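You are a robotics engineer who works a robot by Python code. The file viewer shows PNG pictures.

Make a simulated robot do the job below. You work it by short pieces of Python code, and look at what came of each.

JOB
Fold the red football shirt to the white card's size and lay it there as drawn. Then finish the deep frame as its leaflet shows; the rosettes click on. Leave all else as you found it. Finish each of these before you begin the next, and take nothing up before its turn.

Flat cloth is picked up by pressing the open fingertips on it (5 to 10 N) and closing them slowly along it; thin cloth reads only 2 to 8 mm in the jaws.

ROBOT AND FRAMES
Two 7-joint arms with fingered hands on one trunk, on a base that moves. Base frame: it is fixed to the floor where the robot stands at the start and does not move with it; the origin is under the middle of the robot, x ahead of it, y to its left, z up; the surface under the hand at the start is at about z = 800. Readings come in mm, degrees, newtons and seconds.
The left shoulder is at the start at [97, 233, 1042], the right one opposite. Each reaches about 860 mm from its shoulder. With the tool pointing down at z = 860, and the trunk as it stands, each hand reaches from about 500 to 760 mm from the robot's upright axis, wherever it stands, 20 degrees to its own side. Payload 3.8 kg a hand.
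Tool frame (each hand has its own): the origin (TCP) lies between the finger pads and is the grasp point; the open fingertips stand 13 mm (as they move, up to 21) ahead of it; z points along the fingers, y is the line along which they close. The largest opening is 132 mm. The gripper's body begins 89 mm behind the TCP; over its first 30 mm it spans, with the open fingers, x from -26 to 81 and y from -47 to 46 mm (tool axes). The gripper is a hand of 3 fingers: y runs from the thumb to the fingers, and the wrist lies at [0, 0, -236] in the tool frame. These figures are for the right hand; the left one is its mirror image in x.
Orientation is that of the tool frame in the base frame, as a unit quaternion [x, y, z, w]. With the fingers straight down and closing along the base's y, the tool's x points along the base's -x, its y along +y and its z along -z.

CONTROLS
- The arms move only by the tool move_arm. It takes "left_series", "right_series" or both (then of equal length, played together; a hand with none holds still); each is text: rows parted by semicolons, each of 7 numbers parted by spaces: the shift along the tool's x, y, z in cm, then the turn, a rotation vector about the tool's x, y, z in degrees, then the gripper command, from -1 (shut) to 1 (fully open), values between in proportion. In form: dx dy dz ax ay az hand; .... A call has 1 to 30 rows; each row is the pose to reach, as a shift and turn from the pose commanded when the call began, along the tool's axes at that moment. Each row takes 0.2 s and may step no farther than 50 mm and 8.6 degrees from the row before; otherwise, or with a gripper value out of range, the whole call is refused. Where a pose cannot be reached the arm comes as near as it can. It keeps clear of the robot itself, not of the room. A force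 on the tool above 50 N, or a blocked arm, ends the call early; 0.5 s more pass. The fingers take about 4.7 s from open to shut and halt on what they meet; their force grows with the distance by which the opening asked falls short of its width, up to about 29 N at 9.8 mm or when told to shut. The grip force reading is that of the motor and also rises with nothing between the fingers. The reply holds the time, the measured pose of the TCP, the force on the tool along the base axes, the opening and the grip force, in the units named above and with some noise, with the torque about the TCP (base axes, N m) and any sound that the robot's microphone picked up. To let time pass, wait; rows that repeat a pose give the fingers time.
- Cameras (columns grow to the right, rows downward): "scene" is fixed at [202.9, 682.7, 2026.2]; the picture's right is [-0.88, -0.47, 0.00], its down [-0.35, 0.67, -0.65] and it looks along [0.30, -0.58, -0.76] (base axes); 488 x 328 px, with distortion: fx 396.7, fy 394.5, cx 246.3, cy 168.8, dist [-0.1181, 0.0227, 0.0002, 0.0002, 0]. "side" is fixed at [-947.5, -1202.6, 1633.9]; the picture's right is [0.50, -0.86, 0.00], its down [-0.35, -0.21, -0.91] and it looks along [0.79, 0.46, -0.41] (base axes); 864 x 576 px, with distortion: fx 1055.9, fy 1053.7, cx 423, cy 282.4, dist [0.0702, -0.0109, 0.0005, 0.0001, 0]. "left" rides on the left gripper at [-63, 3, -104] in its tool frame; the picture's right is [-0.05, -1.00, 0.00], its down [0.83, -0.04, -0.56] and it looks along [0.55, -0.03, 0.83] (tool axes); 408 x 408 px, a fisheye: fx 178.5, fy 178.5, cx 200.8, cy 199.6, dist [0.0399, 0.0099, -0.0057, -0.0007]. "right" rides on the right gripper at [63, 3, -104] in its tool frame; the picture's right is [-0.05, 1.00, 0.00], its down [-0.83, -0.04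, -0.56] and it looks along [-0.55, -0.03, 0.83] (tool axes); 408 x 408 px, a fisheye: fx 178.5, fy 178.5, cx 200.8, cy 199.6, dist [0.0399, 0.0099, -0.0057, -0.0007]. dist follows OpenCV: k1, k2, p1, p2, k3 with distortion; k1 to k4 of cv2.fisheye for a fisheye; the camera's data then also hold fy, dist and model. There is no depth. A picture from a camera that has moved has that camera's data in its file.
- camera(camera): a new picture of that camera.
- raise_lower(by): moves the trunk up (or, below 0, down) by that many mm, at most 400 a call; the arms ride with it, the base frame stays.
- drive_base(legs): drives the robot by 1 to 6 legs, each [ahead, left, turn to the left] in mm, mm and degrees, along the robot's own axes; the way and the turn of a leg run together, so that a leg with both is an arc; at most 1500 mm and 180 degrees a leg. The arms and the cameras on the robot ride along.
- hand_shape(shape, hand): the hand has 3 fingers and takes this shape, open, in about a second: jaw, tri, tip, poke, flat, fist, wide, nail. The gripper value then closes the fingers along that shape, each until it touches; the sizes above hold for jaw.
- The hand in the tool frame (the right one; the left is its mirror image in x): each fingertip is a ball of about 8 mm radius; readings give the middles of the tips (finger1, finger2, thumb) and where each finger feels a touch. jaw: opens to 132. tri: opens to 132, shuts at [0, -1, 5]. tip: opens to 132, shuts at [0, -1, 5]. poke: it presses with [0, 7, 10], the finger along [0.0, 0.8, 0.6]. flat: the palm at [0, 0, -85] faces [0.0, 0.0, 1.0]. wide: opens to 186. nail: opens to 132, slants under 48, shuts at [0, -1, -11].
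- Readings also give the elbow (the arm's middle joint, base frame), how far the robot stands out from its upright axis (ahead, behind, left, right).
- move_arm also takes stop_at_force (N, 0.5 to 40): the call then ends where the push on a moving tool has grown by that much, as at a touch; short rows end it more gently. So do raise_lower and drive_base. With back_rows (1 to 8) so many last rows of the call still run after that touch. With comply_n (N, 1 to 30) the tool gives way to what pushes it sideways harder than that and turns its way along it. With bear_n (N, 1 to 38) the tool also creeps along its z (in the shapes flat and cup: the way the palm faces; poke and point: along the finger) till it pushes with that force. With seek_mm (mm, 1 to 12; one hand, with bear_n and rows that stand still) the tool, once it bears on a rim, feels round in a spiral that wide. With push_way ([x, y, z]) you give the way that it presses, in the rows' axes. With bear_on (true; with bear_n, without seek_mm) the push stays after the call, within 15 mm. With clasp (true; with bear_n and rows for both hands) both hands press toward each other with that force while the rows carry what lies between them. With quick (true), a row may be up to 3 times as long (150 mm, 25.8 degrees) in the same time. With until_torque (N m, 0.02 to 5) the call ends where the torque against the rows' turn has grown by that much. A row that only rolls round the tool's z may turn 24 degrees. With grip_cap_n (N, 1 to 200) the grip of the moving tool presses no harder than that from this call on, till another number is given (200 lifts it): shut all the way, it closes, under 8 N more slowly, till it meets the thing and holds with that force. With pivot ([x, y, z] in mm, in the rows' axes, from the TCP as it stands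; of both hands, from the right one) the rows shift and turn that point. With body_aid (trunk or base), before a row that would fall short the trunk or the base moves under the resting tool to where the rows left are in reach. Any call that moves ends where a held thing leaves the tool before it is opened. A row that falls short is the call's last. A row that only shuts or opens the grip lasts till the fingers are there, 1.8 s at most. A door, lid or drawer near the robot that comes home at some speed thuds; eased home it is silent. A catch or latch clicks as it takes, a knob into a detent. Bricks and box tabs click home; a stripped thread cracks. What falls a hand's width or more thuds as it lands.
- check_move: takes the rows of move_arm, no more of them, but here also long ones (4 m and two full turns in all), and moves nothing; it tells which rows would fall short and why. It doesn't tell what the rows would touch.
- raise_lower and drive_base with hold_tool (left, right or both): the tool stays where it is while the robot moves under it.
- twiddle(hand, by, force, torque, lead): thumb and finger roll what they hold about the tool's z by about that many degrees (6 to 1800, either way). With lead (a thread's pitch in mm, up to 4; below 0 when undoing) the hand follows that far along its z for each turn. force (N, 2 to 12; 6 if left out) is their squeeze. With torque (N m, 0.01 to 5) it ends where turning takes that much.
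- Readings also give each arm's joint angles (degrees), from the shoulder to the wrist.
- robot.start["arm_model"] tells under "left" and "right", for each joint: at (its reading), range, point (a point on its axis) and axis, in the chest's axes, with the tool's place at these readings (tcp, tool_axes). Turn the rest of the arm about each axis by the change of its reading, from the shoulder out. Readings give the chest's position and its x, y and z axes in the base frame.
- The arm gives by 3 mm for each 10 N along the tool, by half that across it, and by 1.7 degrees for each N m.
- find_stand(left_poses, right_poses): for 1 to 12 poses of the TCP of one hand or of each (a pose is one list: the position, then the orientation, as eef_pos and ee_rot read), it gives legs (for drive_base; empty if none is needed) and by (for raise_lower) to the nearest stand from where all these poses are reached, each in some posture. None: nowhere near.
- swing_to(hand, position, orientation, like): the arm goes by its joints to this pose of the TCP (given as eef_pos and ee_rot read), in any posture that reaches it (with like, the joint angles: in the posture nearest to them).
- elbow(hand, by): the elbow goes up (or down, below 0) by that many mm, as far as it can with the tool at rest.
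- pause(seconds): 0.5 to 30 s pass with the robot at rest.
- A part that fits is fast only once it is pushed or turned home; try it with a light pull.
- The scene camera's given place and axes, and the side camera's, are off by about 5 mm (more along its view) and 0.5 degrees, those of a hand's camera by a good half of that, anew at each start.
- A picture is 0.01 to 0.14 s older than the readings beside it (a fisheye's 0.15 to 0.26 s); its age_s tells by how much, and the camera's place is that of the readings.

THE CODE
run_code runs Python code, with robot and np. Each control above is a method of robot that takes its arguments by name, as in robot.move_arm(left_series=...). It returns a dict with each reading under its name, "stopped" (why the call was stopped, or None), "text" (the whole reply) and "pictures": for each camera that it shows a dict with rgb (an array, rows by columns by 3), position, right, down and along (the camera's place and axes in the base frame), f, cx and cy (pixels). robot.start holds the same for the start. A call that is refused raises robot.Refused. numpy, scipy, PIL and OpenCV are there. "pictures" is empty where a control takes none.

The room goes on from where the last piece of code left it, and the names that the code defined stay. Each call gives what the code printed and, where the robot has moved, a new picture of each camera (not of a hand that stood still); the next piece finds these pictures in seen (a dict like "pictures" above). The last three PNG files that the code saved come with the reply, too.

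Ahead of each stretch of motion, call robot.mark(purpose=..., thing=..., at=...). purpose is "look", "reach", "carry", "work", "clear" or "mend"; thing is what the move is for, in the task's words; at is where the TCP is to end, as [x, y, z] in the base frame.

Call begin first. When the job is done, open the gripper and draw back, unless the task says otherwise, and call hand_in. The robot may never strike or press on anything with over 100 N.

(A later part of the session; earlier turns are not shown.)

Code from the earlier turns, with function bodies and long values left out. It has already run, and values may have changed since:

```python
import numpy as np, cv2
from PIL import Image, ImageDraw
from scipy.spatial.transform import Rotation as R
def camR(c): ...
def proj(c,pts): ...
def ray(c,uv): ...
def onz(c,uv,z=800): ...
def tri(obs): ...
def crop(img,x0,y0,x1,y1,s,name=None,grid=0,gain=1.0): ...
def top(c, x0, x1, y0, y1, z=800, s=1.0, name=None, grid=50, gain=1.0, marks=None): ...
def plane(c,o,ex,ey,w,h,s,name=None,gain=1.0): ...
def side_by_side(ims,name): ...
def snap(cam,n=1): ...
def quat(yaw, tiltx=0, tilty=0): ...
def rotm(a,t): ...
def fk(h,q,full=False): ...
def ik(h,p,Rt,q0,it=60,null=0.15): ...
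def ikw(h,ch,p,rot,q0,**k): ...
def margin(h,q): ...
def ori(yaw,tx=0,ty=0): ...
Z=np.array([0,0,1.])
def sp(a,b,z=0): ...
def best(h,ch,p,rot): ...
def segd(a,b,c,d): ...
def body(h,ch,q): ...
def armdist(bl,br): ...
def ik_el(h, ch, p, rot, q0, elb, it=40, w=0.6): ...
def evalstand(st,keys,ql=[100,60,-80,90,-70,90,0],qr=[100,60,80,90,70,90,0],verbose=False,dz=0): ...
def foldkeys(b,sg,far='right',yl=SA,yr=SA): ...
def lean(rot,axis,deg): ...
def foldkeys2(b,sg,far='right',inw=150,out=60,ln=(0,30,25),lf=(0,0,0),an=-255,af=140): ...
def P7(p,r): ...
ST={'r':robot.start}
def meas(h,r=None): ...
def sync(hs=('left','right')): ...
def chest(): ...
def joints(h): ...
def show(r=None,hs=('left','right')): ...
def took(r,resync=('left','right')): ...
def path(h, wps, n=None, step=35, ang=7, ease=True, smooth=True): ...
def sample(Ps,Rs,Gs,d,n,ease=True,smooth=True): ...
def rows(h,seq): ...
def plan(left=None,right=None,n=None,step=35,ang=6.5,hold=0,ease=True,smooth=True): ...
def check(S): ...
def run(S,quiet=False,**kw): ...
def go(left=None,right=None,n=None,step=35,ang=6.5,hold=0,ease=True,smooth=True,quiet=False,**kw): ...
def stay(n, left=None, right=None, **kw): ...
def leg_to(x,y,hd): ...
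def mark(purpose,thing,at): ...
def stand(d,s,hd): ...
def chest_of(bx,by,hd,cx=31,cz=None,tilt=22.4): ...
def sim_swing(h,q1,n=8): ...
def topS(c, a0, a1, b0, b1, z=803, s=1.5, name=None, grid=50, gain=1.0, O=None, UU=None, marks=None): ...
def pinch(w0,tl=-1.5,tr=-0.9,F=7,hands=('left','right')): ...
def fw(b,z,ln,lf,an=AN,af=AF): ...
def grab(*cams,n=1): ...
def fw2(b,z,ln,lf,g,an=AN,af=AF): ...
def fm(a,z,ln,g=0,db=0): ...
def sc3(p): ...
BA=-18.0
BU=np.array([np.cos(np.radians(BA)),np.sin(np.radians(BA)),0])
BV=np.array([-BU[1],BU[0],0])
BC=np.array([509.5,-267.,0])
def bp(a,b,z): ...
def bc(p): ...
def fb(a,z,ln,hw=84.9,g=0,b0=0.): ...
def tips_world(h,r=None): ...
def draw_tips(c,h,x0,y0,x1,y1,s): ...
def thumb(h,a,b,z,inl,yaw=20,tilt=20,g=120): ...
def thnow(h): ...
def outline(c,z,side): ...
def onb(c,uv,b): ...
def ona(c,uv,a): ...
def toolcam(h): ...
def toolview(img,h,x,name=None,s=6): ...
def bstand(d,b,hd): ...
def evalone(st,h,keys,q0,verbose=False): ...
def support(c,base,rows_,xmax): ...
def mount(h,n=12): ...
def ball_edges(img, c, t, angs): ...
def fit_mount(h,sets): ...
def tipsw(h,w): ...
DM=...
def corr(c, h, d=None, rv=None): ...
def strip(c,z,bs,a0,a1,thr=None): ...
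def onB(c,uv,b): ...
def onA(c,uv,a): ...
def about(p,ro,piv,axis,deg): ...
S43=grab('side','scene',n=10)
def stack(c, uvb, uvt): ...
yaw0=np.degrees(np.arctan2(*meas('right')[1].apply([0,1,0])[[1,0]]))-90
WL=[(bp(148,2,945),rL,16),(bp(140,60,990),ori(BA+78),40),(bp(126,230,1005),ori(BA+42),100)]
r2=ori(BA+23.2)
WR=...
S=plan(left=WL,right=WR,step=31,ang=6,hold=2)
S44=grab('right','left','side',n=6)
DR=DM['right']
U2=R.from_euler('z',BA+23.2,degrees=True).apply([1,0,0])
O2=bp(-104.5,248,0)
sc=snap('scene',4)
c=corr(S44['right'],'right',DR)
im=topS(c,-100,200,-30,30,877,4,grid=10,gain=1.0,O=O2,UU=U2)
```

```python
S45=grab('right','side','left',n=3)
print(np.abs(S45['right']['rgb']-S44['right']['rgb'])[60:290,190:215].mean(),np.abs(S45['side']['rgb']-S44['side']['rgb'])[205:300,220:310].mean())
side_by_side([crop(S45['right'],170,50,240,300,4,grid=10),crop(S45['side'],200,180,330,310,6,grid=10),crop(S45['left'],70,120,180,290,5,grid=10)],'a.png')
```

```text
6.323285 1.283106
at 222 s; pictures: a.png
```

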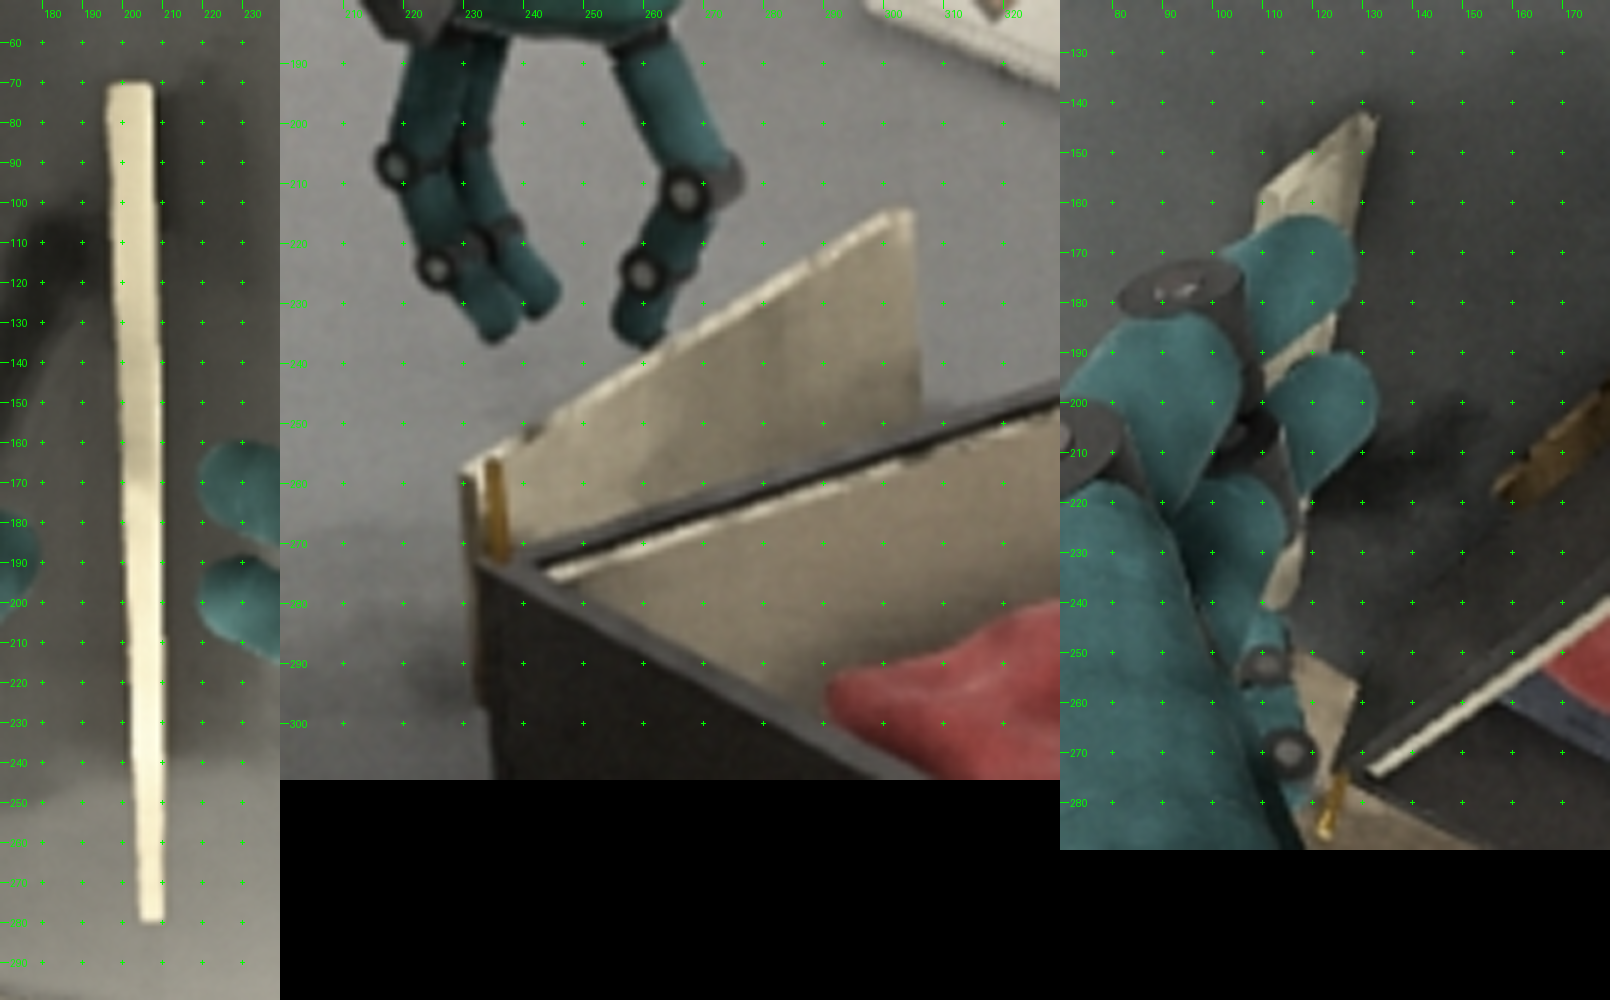

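```python
r2=ori(BA+22.5);g2=np.array([-61.5,272.6])
mark('reach','short liner',bp(*g2,878))
S=plan(right=[(bp(*g2,912),r2,24)],step=25,hold=2);c=check(S)
if 'every row' in c['text']:
    run(S)
    S46=grab('right','side',n=5)
    c=corr(S46['right'],'right',DR)
    U2=R.from_euler('z',BA+22.5,degrees=True).apply([1,0,0]);O2=bp(*g2,0)
    print(bc(c['position']),bc(meas('right')[0]))
    im=topS(c,-150,150,-30,30,880,4,grid=10,gain=1.0,O=O2,UU=U2)
    side_by_side([im,crop(S46['right'],150,0,260,300,4,grid=20),crop(S46['side'],200,180,330,310,6,grid=10)],'a.png')
```

```text
check: every row is in reach
right fingertips at the last pose, as now bent (base frame): [[522.0, 33.0, 907.0], [546.0, 35.0, 907.0], [537.0, -11.0, 908.0]]
t 223.2 stopped: None
  right [535.3, 12.5, 912.0] F [-0.6, -0.4, 0.4] T [0.05, -0.1, 0.0] w 23.4 gf 0.1 q [135, -6, -84, 68, -71, 79, 120]
  | left_mean force: [0.11, 0.02, 0.34]
  | right_mean force: [-0.36, -0.47, 0.24]
  | right joints allow a turn about the tool's z of: [80.0, -290.0]
[-122.1  254.1 1019.2] [-61.8 273.8 912. ]
at 223 s; pictures: scene, right, side, a.png
```

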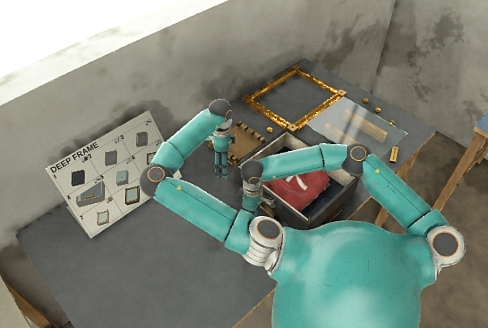

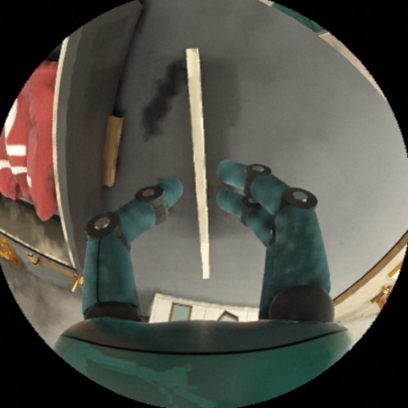

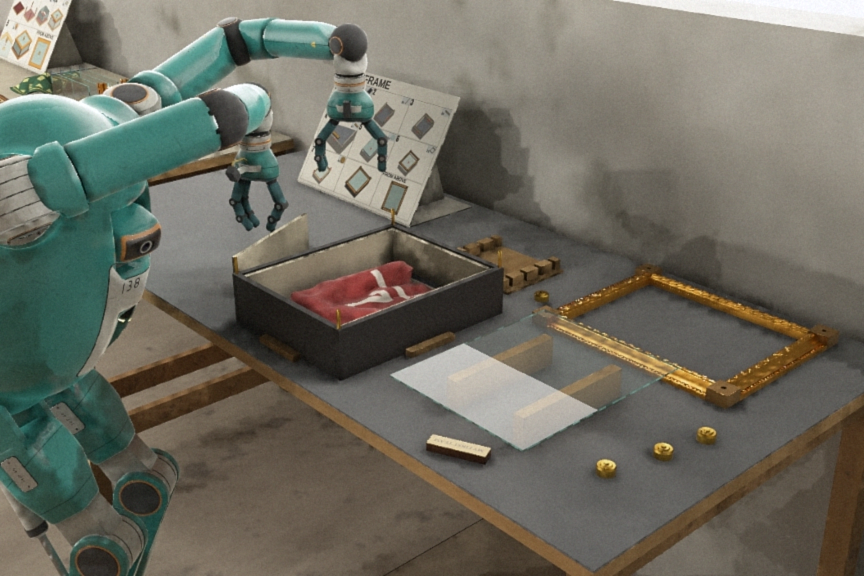

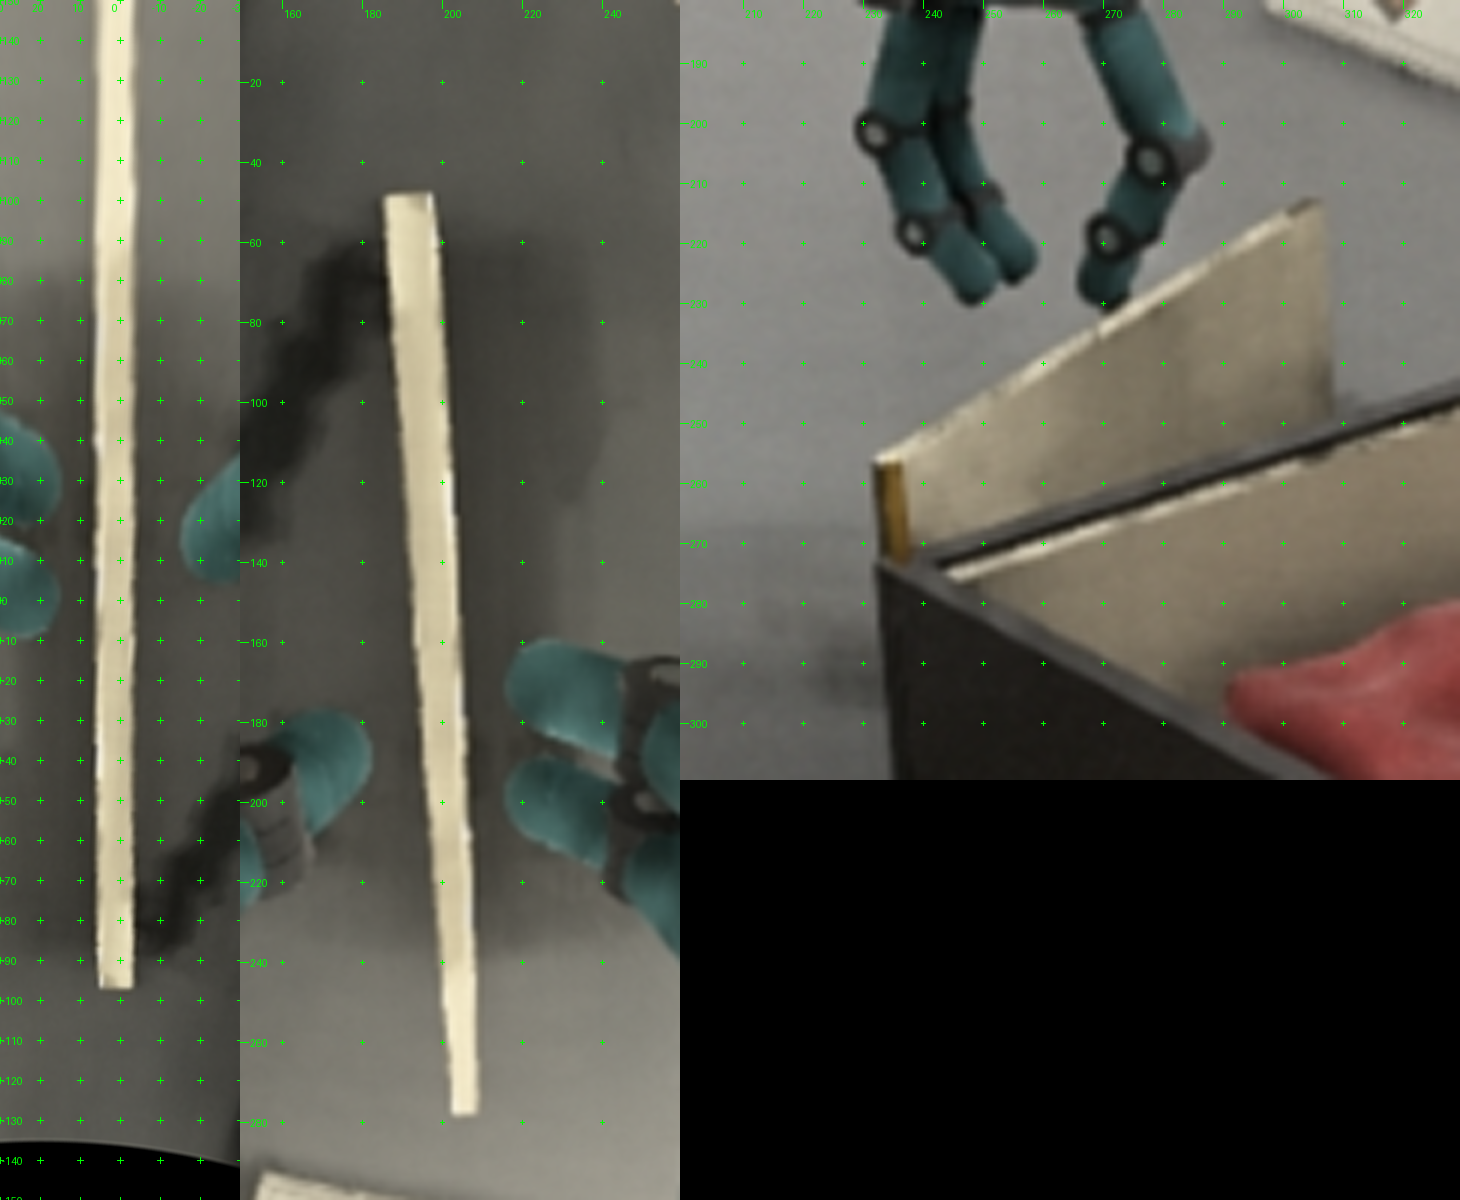

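```python
print({k:v['age_s'] for k,v in S46.items()},{k:v['age_s'] for k,v in S44.items()})
for z in (876,878,880,882):
    n_=onz(c,(191.6,47.7),z);f_=onz(c,(205.4,278),z);print(z,bc(n_),bc(f_),round(np.linalg.norm(n_-f_),1),bc((n_+f_)/2),round(np.degrees(np.arctan2(*(bc(f_)-bc(n_))[[1,0]])),2))
print(bc(onz(S46['side'],(233.5,256),880)),bc(onz(S46['side'],(305.3,213.3),880)))
print('tips',[bc(t) for t in tips_world('right')])
print('side view of thumb',[np.round(proj(S46['side'],t),1) for t in tips_world('right')])
```

```text
{'right': 0.174, 'side': 0.085} {'right': 0.173, 'left': 0.248, 'side': 0.117}
876 [-152.7  235.8  876. ] [ 97.2 338.3 876. ] 270.1 [-27.7 287.  876. ] 22.3
878 [-152.2  236.   878. ] [ 94.1 337.1 878. ] 266.3 [-29.  286.6 878. ] 22.32
880 [-151.8  236.3  880. ] [ 91.1 336.  880. ] 262.5 [-30.4 286.1 880. ] 22.32
882 [-151.4  236.5  882. ] [ 88.  334.8 882. ] 258.8 [-31.7 285.7 882. ] 22.32
[-158.4  230.4  880. ] [ 73.  325.5 880. ]
tips [array([-79.8, 288.5, 906.6]), array([-58.8, 297.1, 905.3]), array([-53.6, 253.9, 908.2])]
side view of thumb [array([251.1, 223.9]), array([257.9, 220.7]), array([272.8, 224.7])]
at 223 s; pictures: none, as the robot has not moved
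```

```python
r2=ori(BA+22.3);g2=np.array([-30.9,285.7])
mark('reach','short liner',bp(*g2,878.5))
S=plan(right=[(bp(-38,282.8,907),r2,22),(bp(*g2,893),r2,22),(bp(*g2,878.5),r2,22)],step=16,hold=1)
S2_=plan(right=[(bp(*g2,878.5),r2,22),(bp(*g2,910),r2,0),(bp(-50,268,985),ori(BA+26),0),(bp(-110,180,1015),ori(BA+50),0),(bp(-175,20,1012),ori(BA+88),0),(bp(-181,0,985),ori(BA+90),0)])
c=check(S);c2=check(S2_)
if 'every row' in c['text']:
    run(S)
    S47=grab('right','side',n=3)
    c=corr(S47['right'],'right',DR)
    U2=R.from_euler('z',BA+22.3,degrees=True).apply([1,0,0]);O2=bp(*g2,0)
    im=topS(c,-150,150,-30,30,881,4,grid=10,gain=1.0,O=O2,UU=U2)
    side_by_side([im,crop(S47['right'],150,0,260,320,4,grid=20),crop(S47['side'],200,180,330,310,6,grid=10)],'a.png')
```

```text
check: every row is in reach
right fingertips at the last pose, as now bent (base frame): [[555.0, 34.0, 873.0], [579.0, 36.0, 872.0], [570.0, -6.0, 874.0]]
check: every row is in reach
right fingertips at the last pose, as now bent (base frame): [[315.0, -215.0, 980.0], [322.0, -193.0, 979.0], [358.0, -217.0, 981.0]]
t 224.7 stopped: None
  right [568.5, 15.3, 878.2] F [-0.5, -0.4, 0.4] T [0.07, -0.09, 0.0] w 21.8 gf 0.1 q [132, -15, -86, 53, -72, 79, 113]
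  | right joints allow a turn about the tool's z of: [60.0, -280.0]
at 225 s; pictures: scene, right, side, a.png
```

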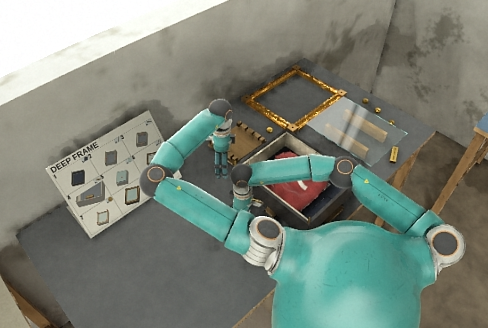

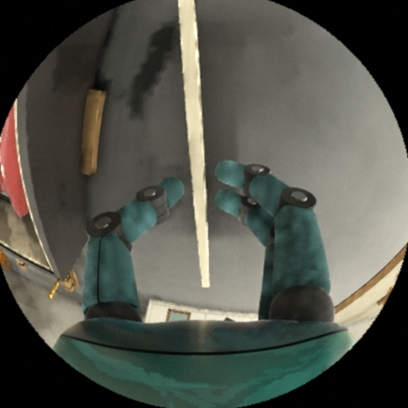

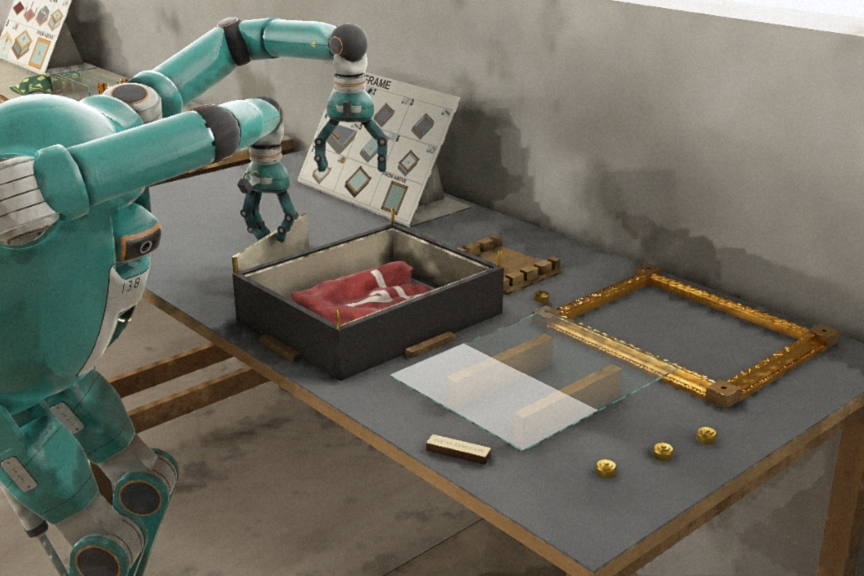

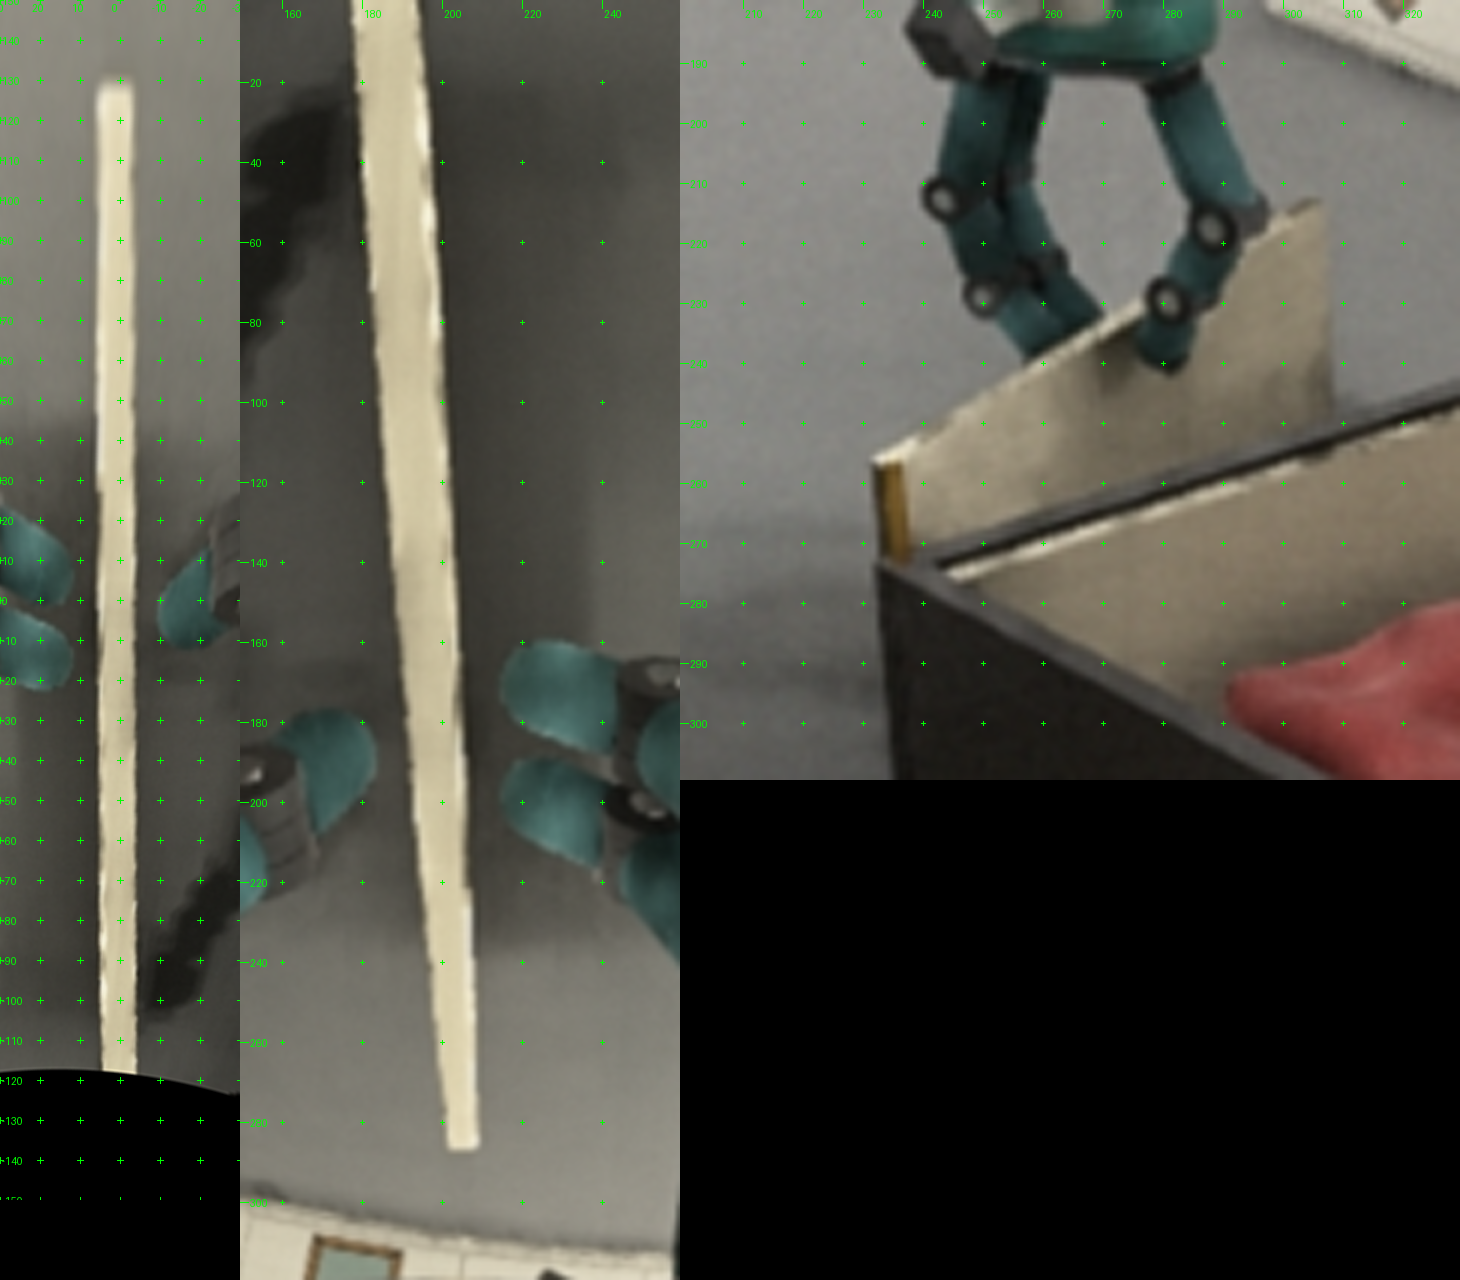

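```python
stay(5,right=0,grip_cap_n=22);print(ST['r']['right_fingertips'])
wps=[(bp(*g2,905),r2,0),(bp(-36,280,975),ori(BA+23),0),(bp(-70,235,1022),ori(BA+36),0),(bp(-168,35,1020),ori(BA+84),0),(bp(-180,0,985),ori(BA+90),0)]
S=plan(right=wps,step=30,ang=6,hold=2);c=check(S)
def clear_pins(S,h,half,drop):
    m=1e9
    for p,ro,g in S[h]:
        for t in np.linspace(-half,half,27):
            e=bc(p+ro.apply([t,0,drop]))
            for pin in ((-201,147),(-201,-147),(160,147),(160,-147)):
                d=np.hypot(e[0]-pin[0],e[1]-pin[1])-8;dz=e[2]-925
                m=min(m,max(d,dz))
    return m
print('pin clearance',clear_pins(S,'right',131,79))
if 'every row' in c['text'] and 1<ST['r']['right_grip_width']<9 and clear_pins(S,'right',131,79)>8:
    mark('carry','short liner',bp(-188,0,903))
    run(S)
    S48=grab('right','side','left',n=6)
    c=corr(S48['right'],'right',DR)
    print(bc(c['position']),bc(meas('right')[0]))
    o=Image.new('RGB',(1600,1200))
    for i,z in enumerate((888,815,987)): o.paste(topS(c,-225,-145,-160,160,z,5,grid=10,gain=1.8 if i<2 else 1,O=BC,UU=BU),(0,400*i))
    o.save('a.png')
    crop(S48['side'],220,190,380,340,8,'b.png',grid=10,gain=1.6)
```

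```text
t 226.9 stopped: None
  right [568.5, 15.4, 877.9] F [-0.6, -0.3, 0.4] T [0.07, -0.12, 0.0] w 4.2 gf 21.5 q [132, -15, -86, 53, -72, 79, 113]
  | left_mean force: [0.13, -0.01, 0.33]
  | right_mean force: [-0.35, -0.44, 0.44]
  | right_touch: [[11.9, 5.1, 4.2], [-10.7, 3.7, 5.2], [-0.2, -4.3, 4.3]]
  | right joints allow a turn about the tool's z of: [60.0, -280.0]
[[12.0, 8.5, 5.3], [-11.7, 9.0, 5.1], [-0.5, -9.9, 2.8]]
check: every row is in reach
right fingertips at the last pose, as now bent (base frame): [[326.0, -219.0, 980.0], [334.0, -196.0, 980.0], [348.0, -214.0, 982.0]]
pin clearance 18.0
t 231.0 stopped: None
  right [338.3, -210.6, 984.8] F [-0.3, -0.7, -0.5] T [0.13, -0.07, 0.01] w 4.4 gf 22.4 q [119, 43, -72, 106, -76, 93, 42]
  | left_mean force: [0.17, 0.07, 0.29]
  | right_mean force: [-0.54, -0.55, -0.32]
  | right_touch: [[11.7, 4.1, 3.7], [-10.6, 4.1, 5.0], [0.2, -3.5, 3.7]]
  | right joints allow a turn about the tool's z of: [160.0, -210.0]
[-184.6  -62.3 1091.9] [-1.802e+02  7.000e-01  9.848e+02]
at 231 s; pictures: scene, right, side, a.png, b.png
```

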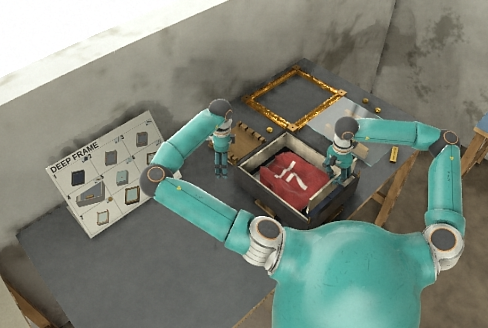

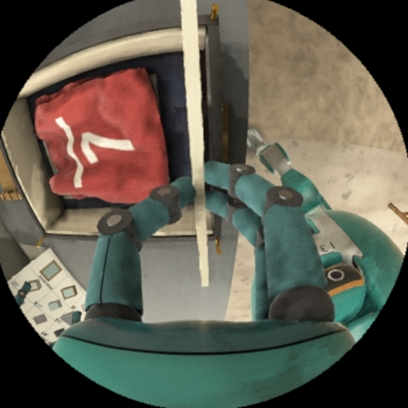

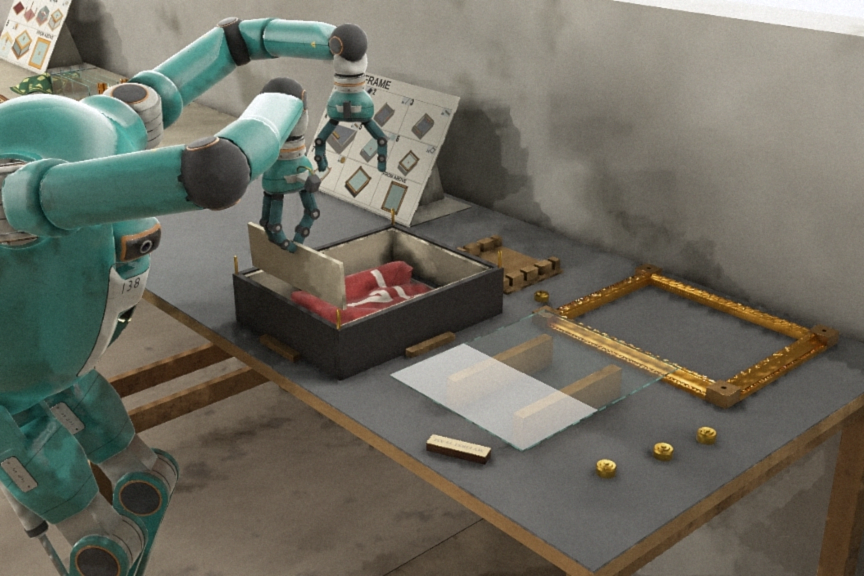

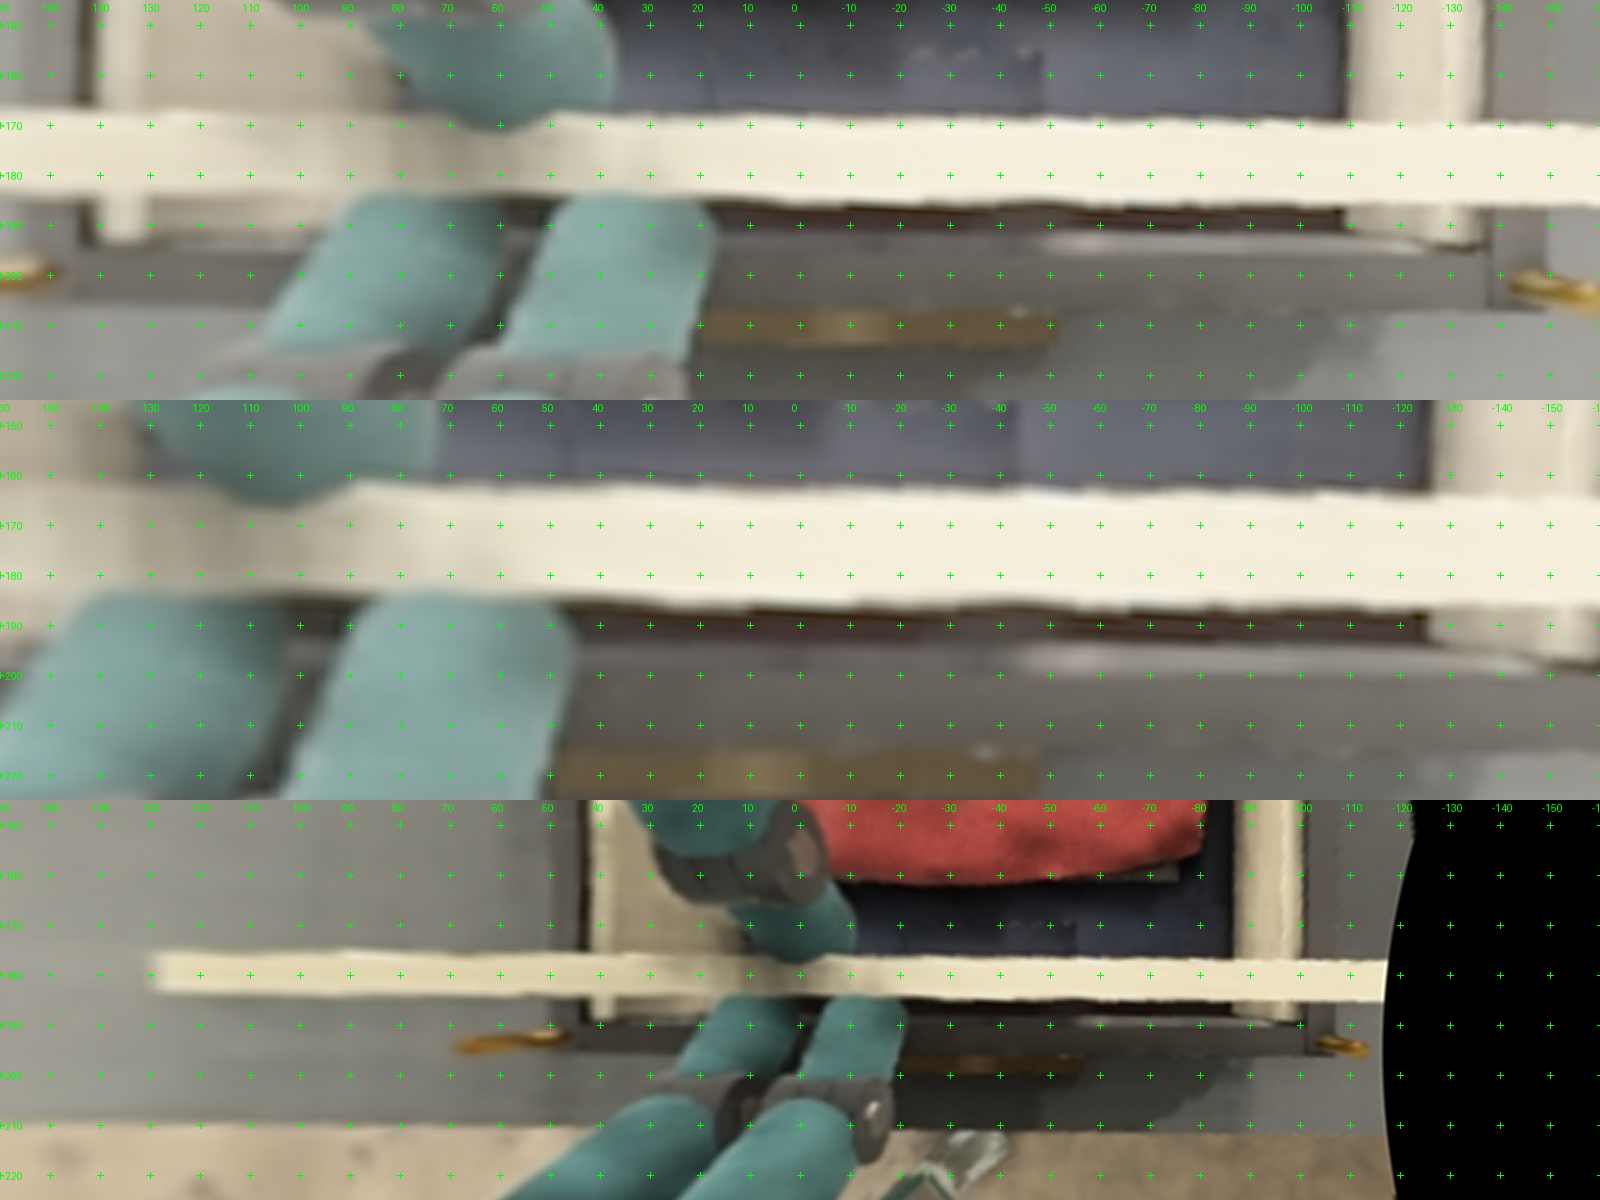

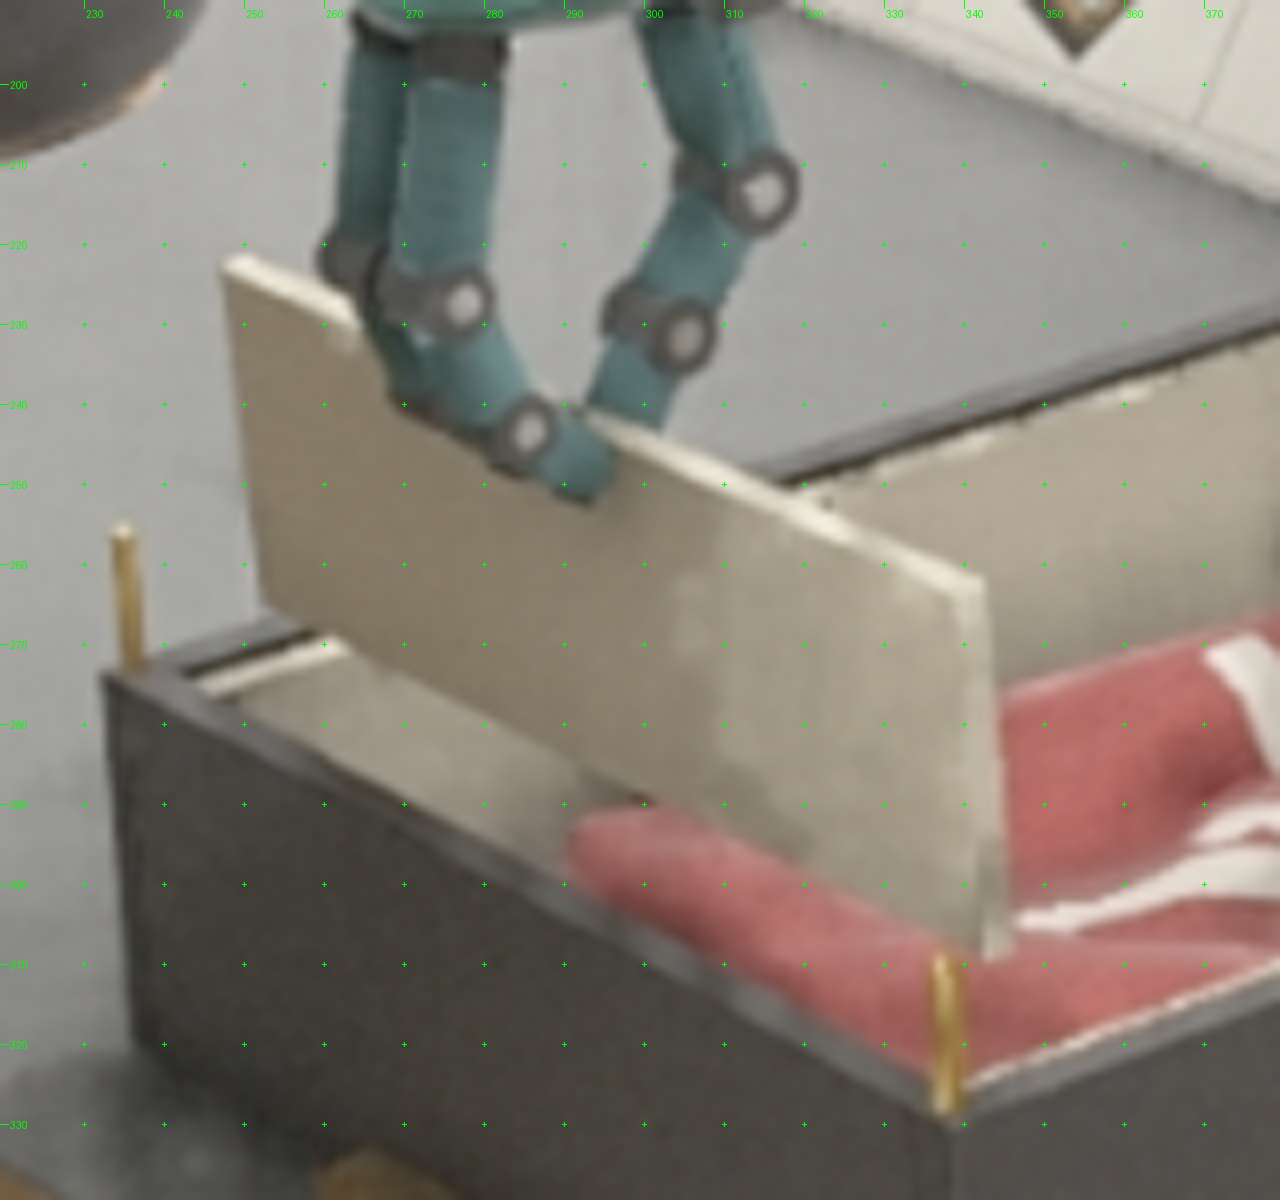

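```python
cs=S48['side']
print('rim',onA(cs,(232.3,273.5),-211.4),onA(cs,(338.3,330),-211.4))
print('bottom',onA(cs,(252.3,265),-189.2),onA(cs,(342.3,309.3),-189.7),'top',onA(cs,(247.3,223.3),-189.2),onA(cs,(338.7,263.5),-189.7))
rS=ori(BA+90.15);rT=lean(rS,BU,5)
run({'right':[(bp(-182,0.5,982),lean(rS,BU,2.5),0),(bp(-184,0.5,973),rT,0),(bp(-185,0.3,964),rT,0)]},quiet=True);show(hs=('right',))
r=run({'right':[(bp(-185,b,964),rT,0) for b in (-1.5,-3,-4,-5,-6,-7,-8,-9,-10)]},stop_at_force=1.2)
print(bc(meas('right')[0]))
S49=grab('right','side',n=4)
c=corr(S49['right'],'right',DR)
o=Image.new('RGB',(1600,1500))
o.paste(topS(c,-225,-145,-160,160,886,5,grid=10,gain=1.8,O=BC,UU=BU),(0,0))
o.paste(crop(S49['side'],220,200,380,340,8,grid=10,gain=1.6),(0,400));o.save('a.png')
```

```text
rim [-211.4  150.3  886.5] [-211.4 -153.2  889.3]
bottom [-189.2  118.8  906.5] [-189.7 -136.5  912.3] top [-189.2  125.   982.5] [-189.7 -131.4  989.4]
t 232.0 stopped: None
  right [333.9, -209.0, 963.9] F [-0.5, -0.4, 0.0] T [0.07, -0.09, 0.01] w 4.4 gf 22.1 q [114, 45, -71, 107, -76, 90, 40]
  | right_touch: [[12.1, 3.8, 3.3], [-10.6, 3.6, 4.6], [0.1, -4.5, 4.2]]
  | right joints allow a turn about the tool's z of: [180.0, -210.0]
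** ended off plan
t 234.4 stopped: stopped in row 9 (right hand): the force on the tool changed by as much as was asked; the commanded pose now lies on the row's line, as far along as the tool got
  right [331.3, -216.8, 963.6] F [-0.4, 0.3, -0.1] T [0.09, -0.13, 0.0] w 4.4 gf 21.8 q [114, 46, -71, 106, -76, 90, 38]
  | right_touch: [[11.4, 4.5, 3.9], [-11.2, 3.4, 4.4], [0.0, -5.1, 3.1]]
  | right joints allow a turn about the tool's z of: [140.0, -210.0]
  | stopped in row 9 (right hand): the force on the tool changed by as much as was asked; the commanded pose now lies on the row's line, as far along as the tool got
[-185.    -7.3  963.6]
at 234 s; pictures: scene, right, side, a.png
```

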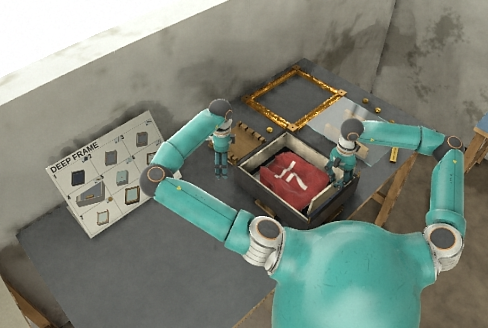

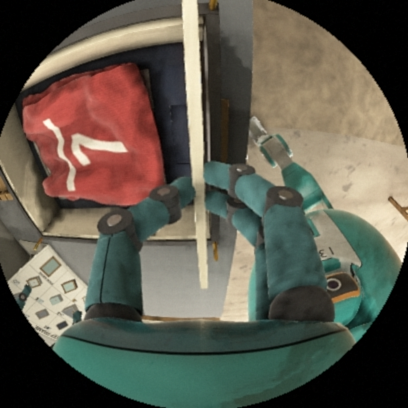

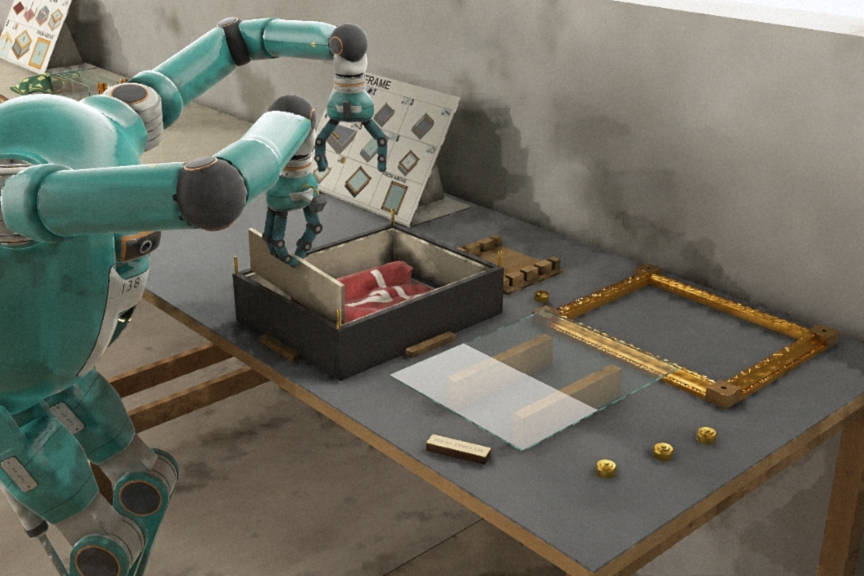

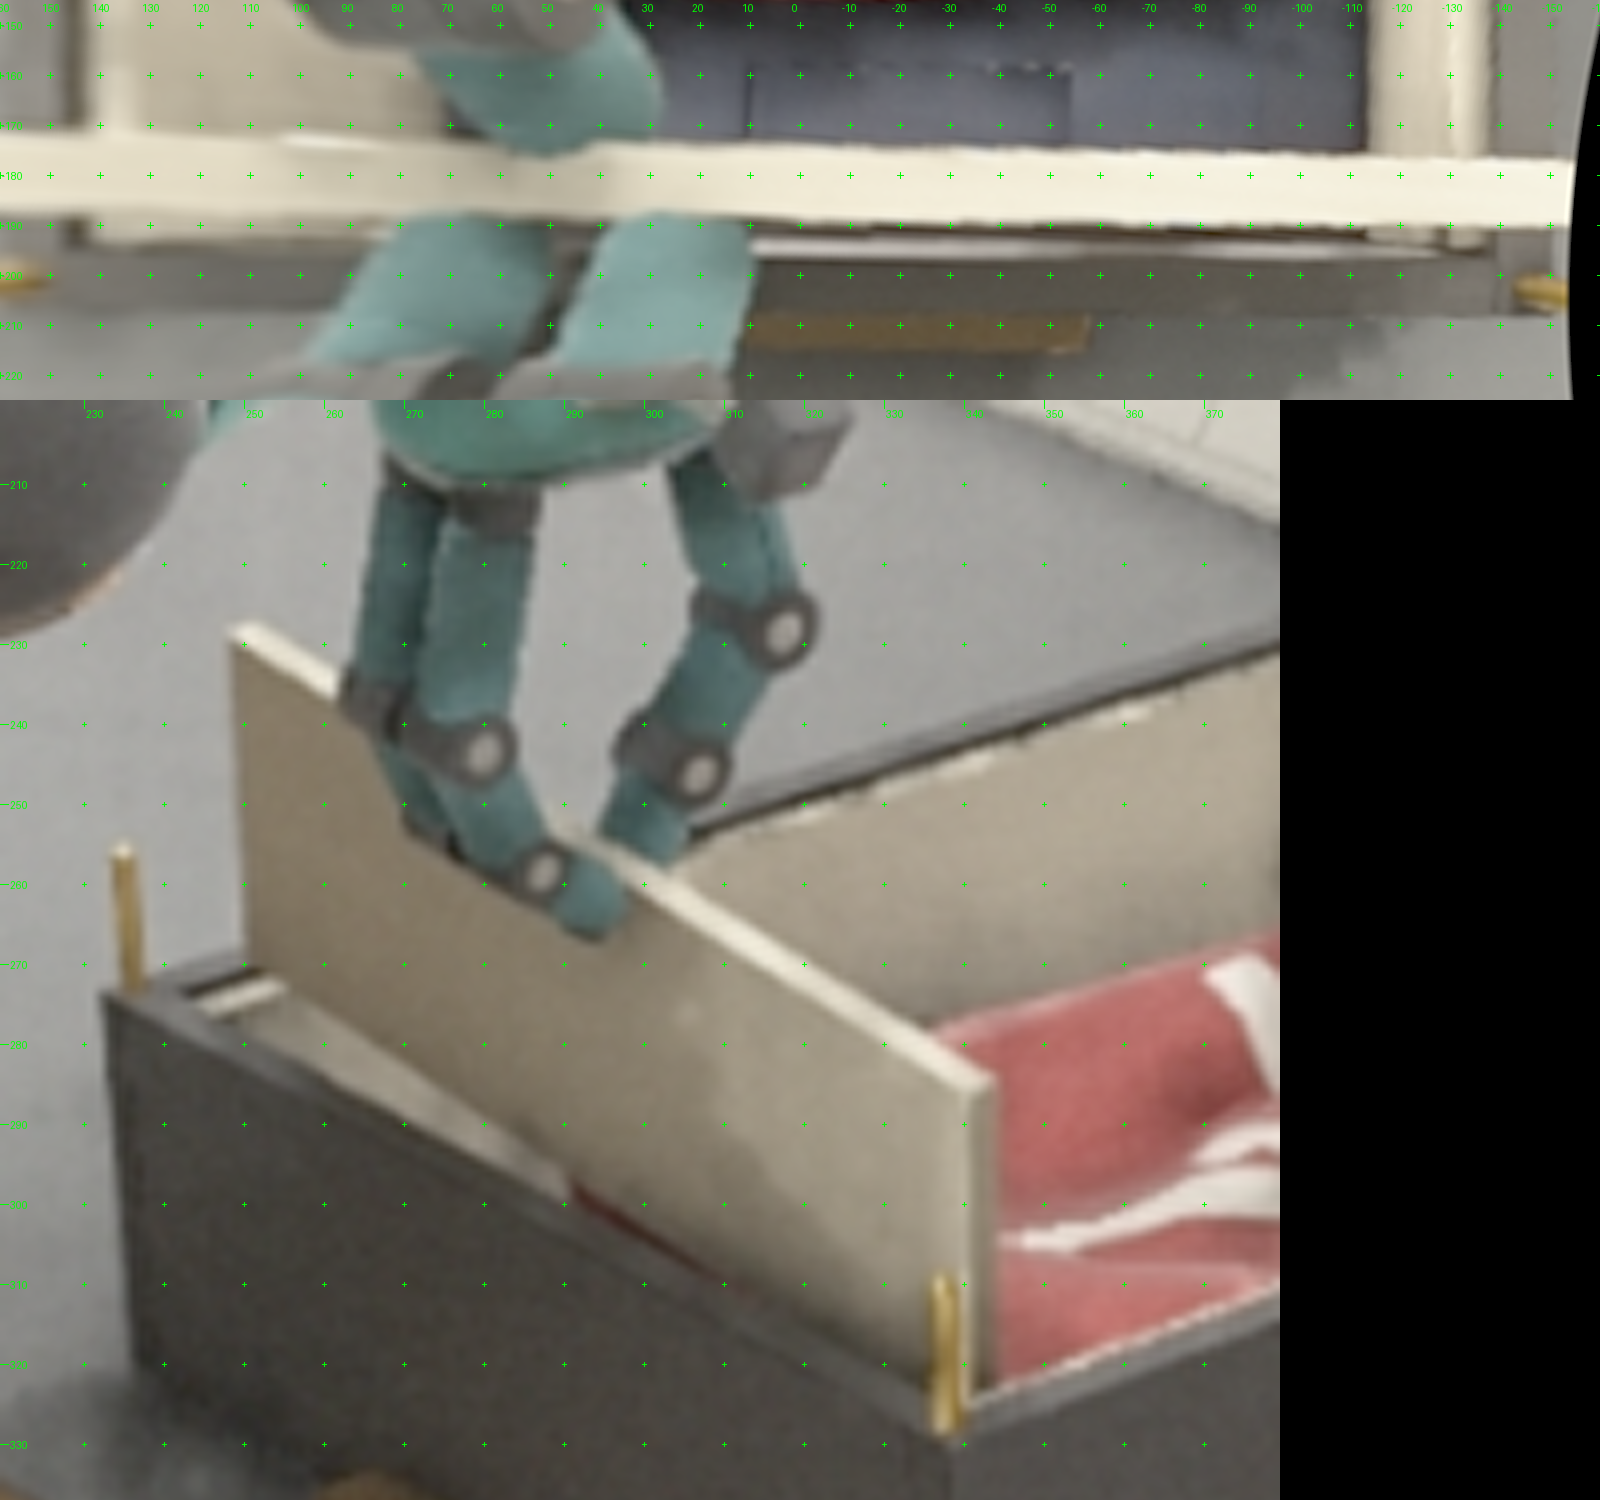

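```python
p0=bp(-185,-6.8,963.8);piv=p0-126.8*BV-79.5*Z
seq=[]
for d in (-1,-2,-3,-4.1):
    p,ro=about(p0,rT,piv,BU,d);seq.append((p,ro,0))
rF=seq[-1][1];pf=bc(seq[-1][0]);b1=pf[1]+1.3;print(pf)
rF2=lean(rF,BV,3.5)
zs=list(np.arange(pf[2]-5,907,-5))+[905]
for i,z in enumerate(zs):
    f=np.clip((948-z)/43,0,1);seq.append((bp(-185-1.0*f,b1,z),lean(rF,BV,3.5*f),0))
seq+=[(bp(a,b1,904.5),rF2,0) for a in (-187,-188,-189,-190,-191,-192,-193)]
r=run({'right':seq},stop_at_force=1.2)
print(bc(meas('right')[0]))
S50=grab('right','side','scene',n=4)
c=corr(S50['right'],'right',DR)
o=Image.new('RGB',(1600,1500))
o.paste(topS(c,-225,-145,-160,160,888,5,grid=10,gain=1.8,O=BC,UU=BU),(0,0))
o.paste(crop(S50['side'],220,220,380,350,8,grid=10,gain=1.6),(0,400));o.save('a.png')
```

```text
[-185.    -1.4  954.5]
t 238.9 stopped: None
  right [326.1, -208.1, 905.0] F [-0.2, -0.5, -0.3] T [0.07, -0.18, 0.01] w 4.4 gf 22.6 q [111, 42, -76, 108, -83, 89, 42]
  | right_touch: [[11.6, 3.1, 4.7], [-11.4, 2.4, 3.5], [-0.8, -4.5, 4.3]]
  | right joints allow a turn about the tool's z of: [130.0, -210.0]
[-1.926e+02 -7.000e-01  9.050e+02]
at 239 s; pictures: scene, right, side, a.png
```

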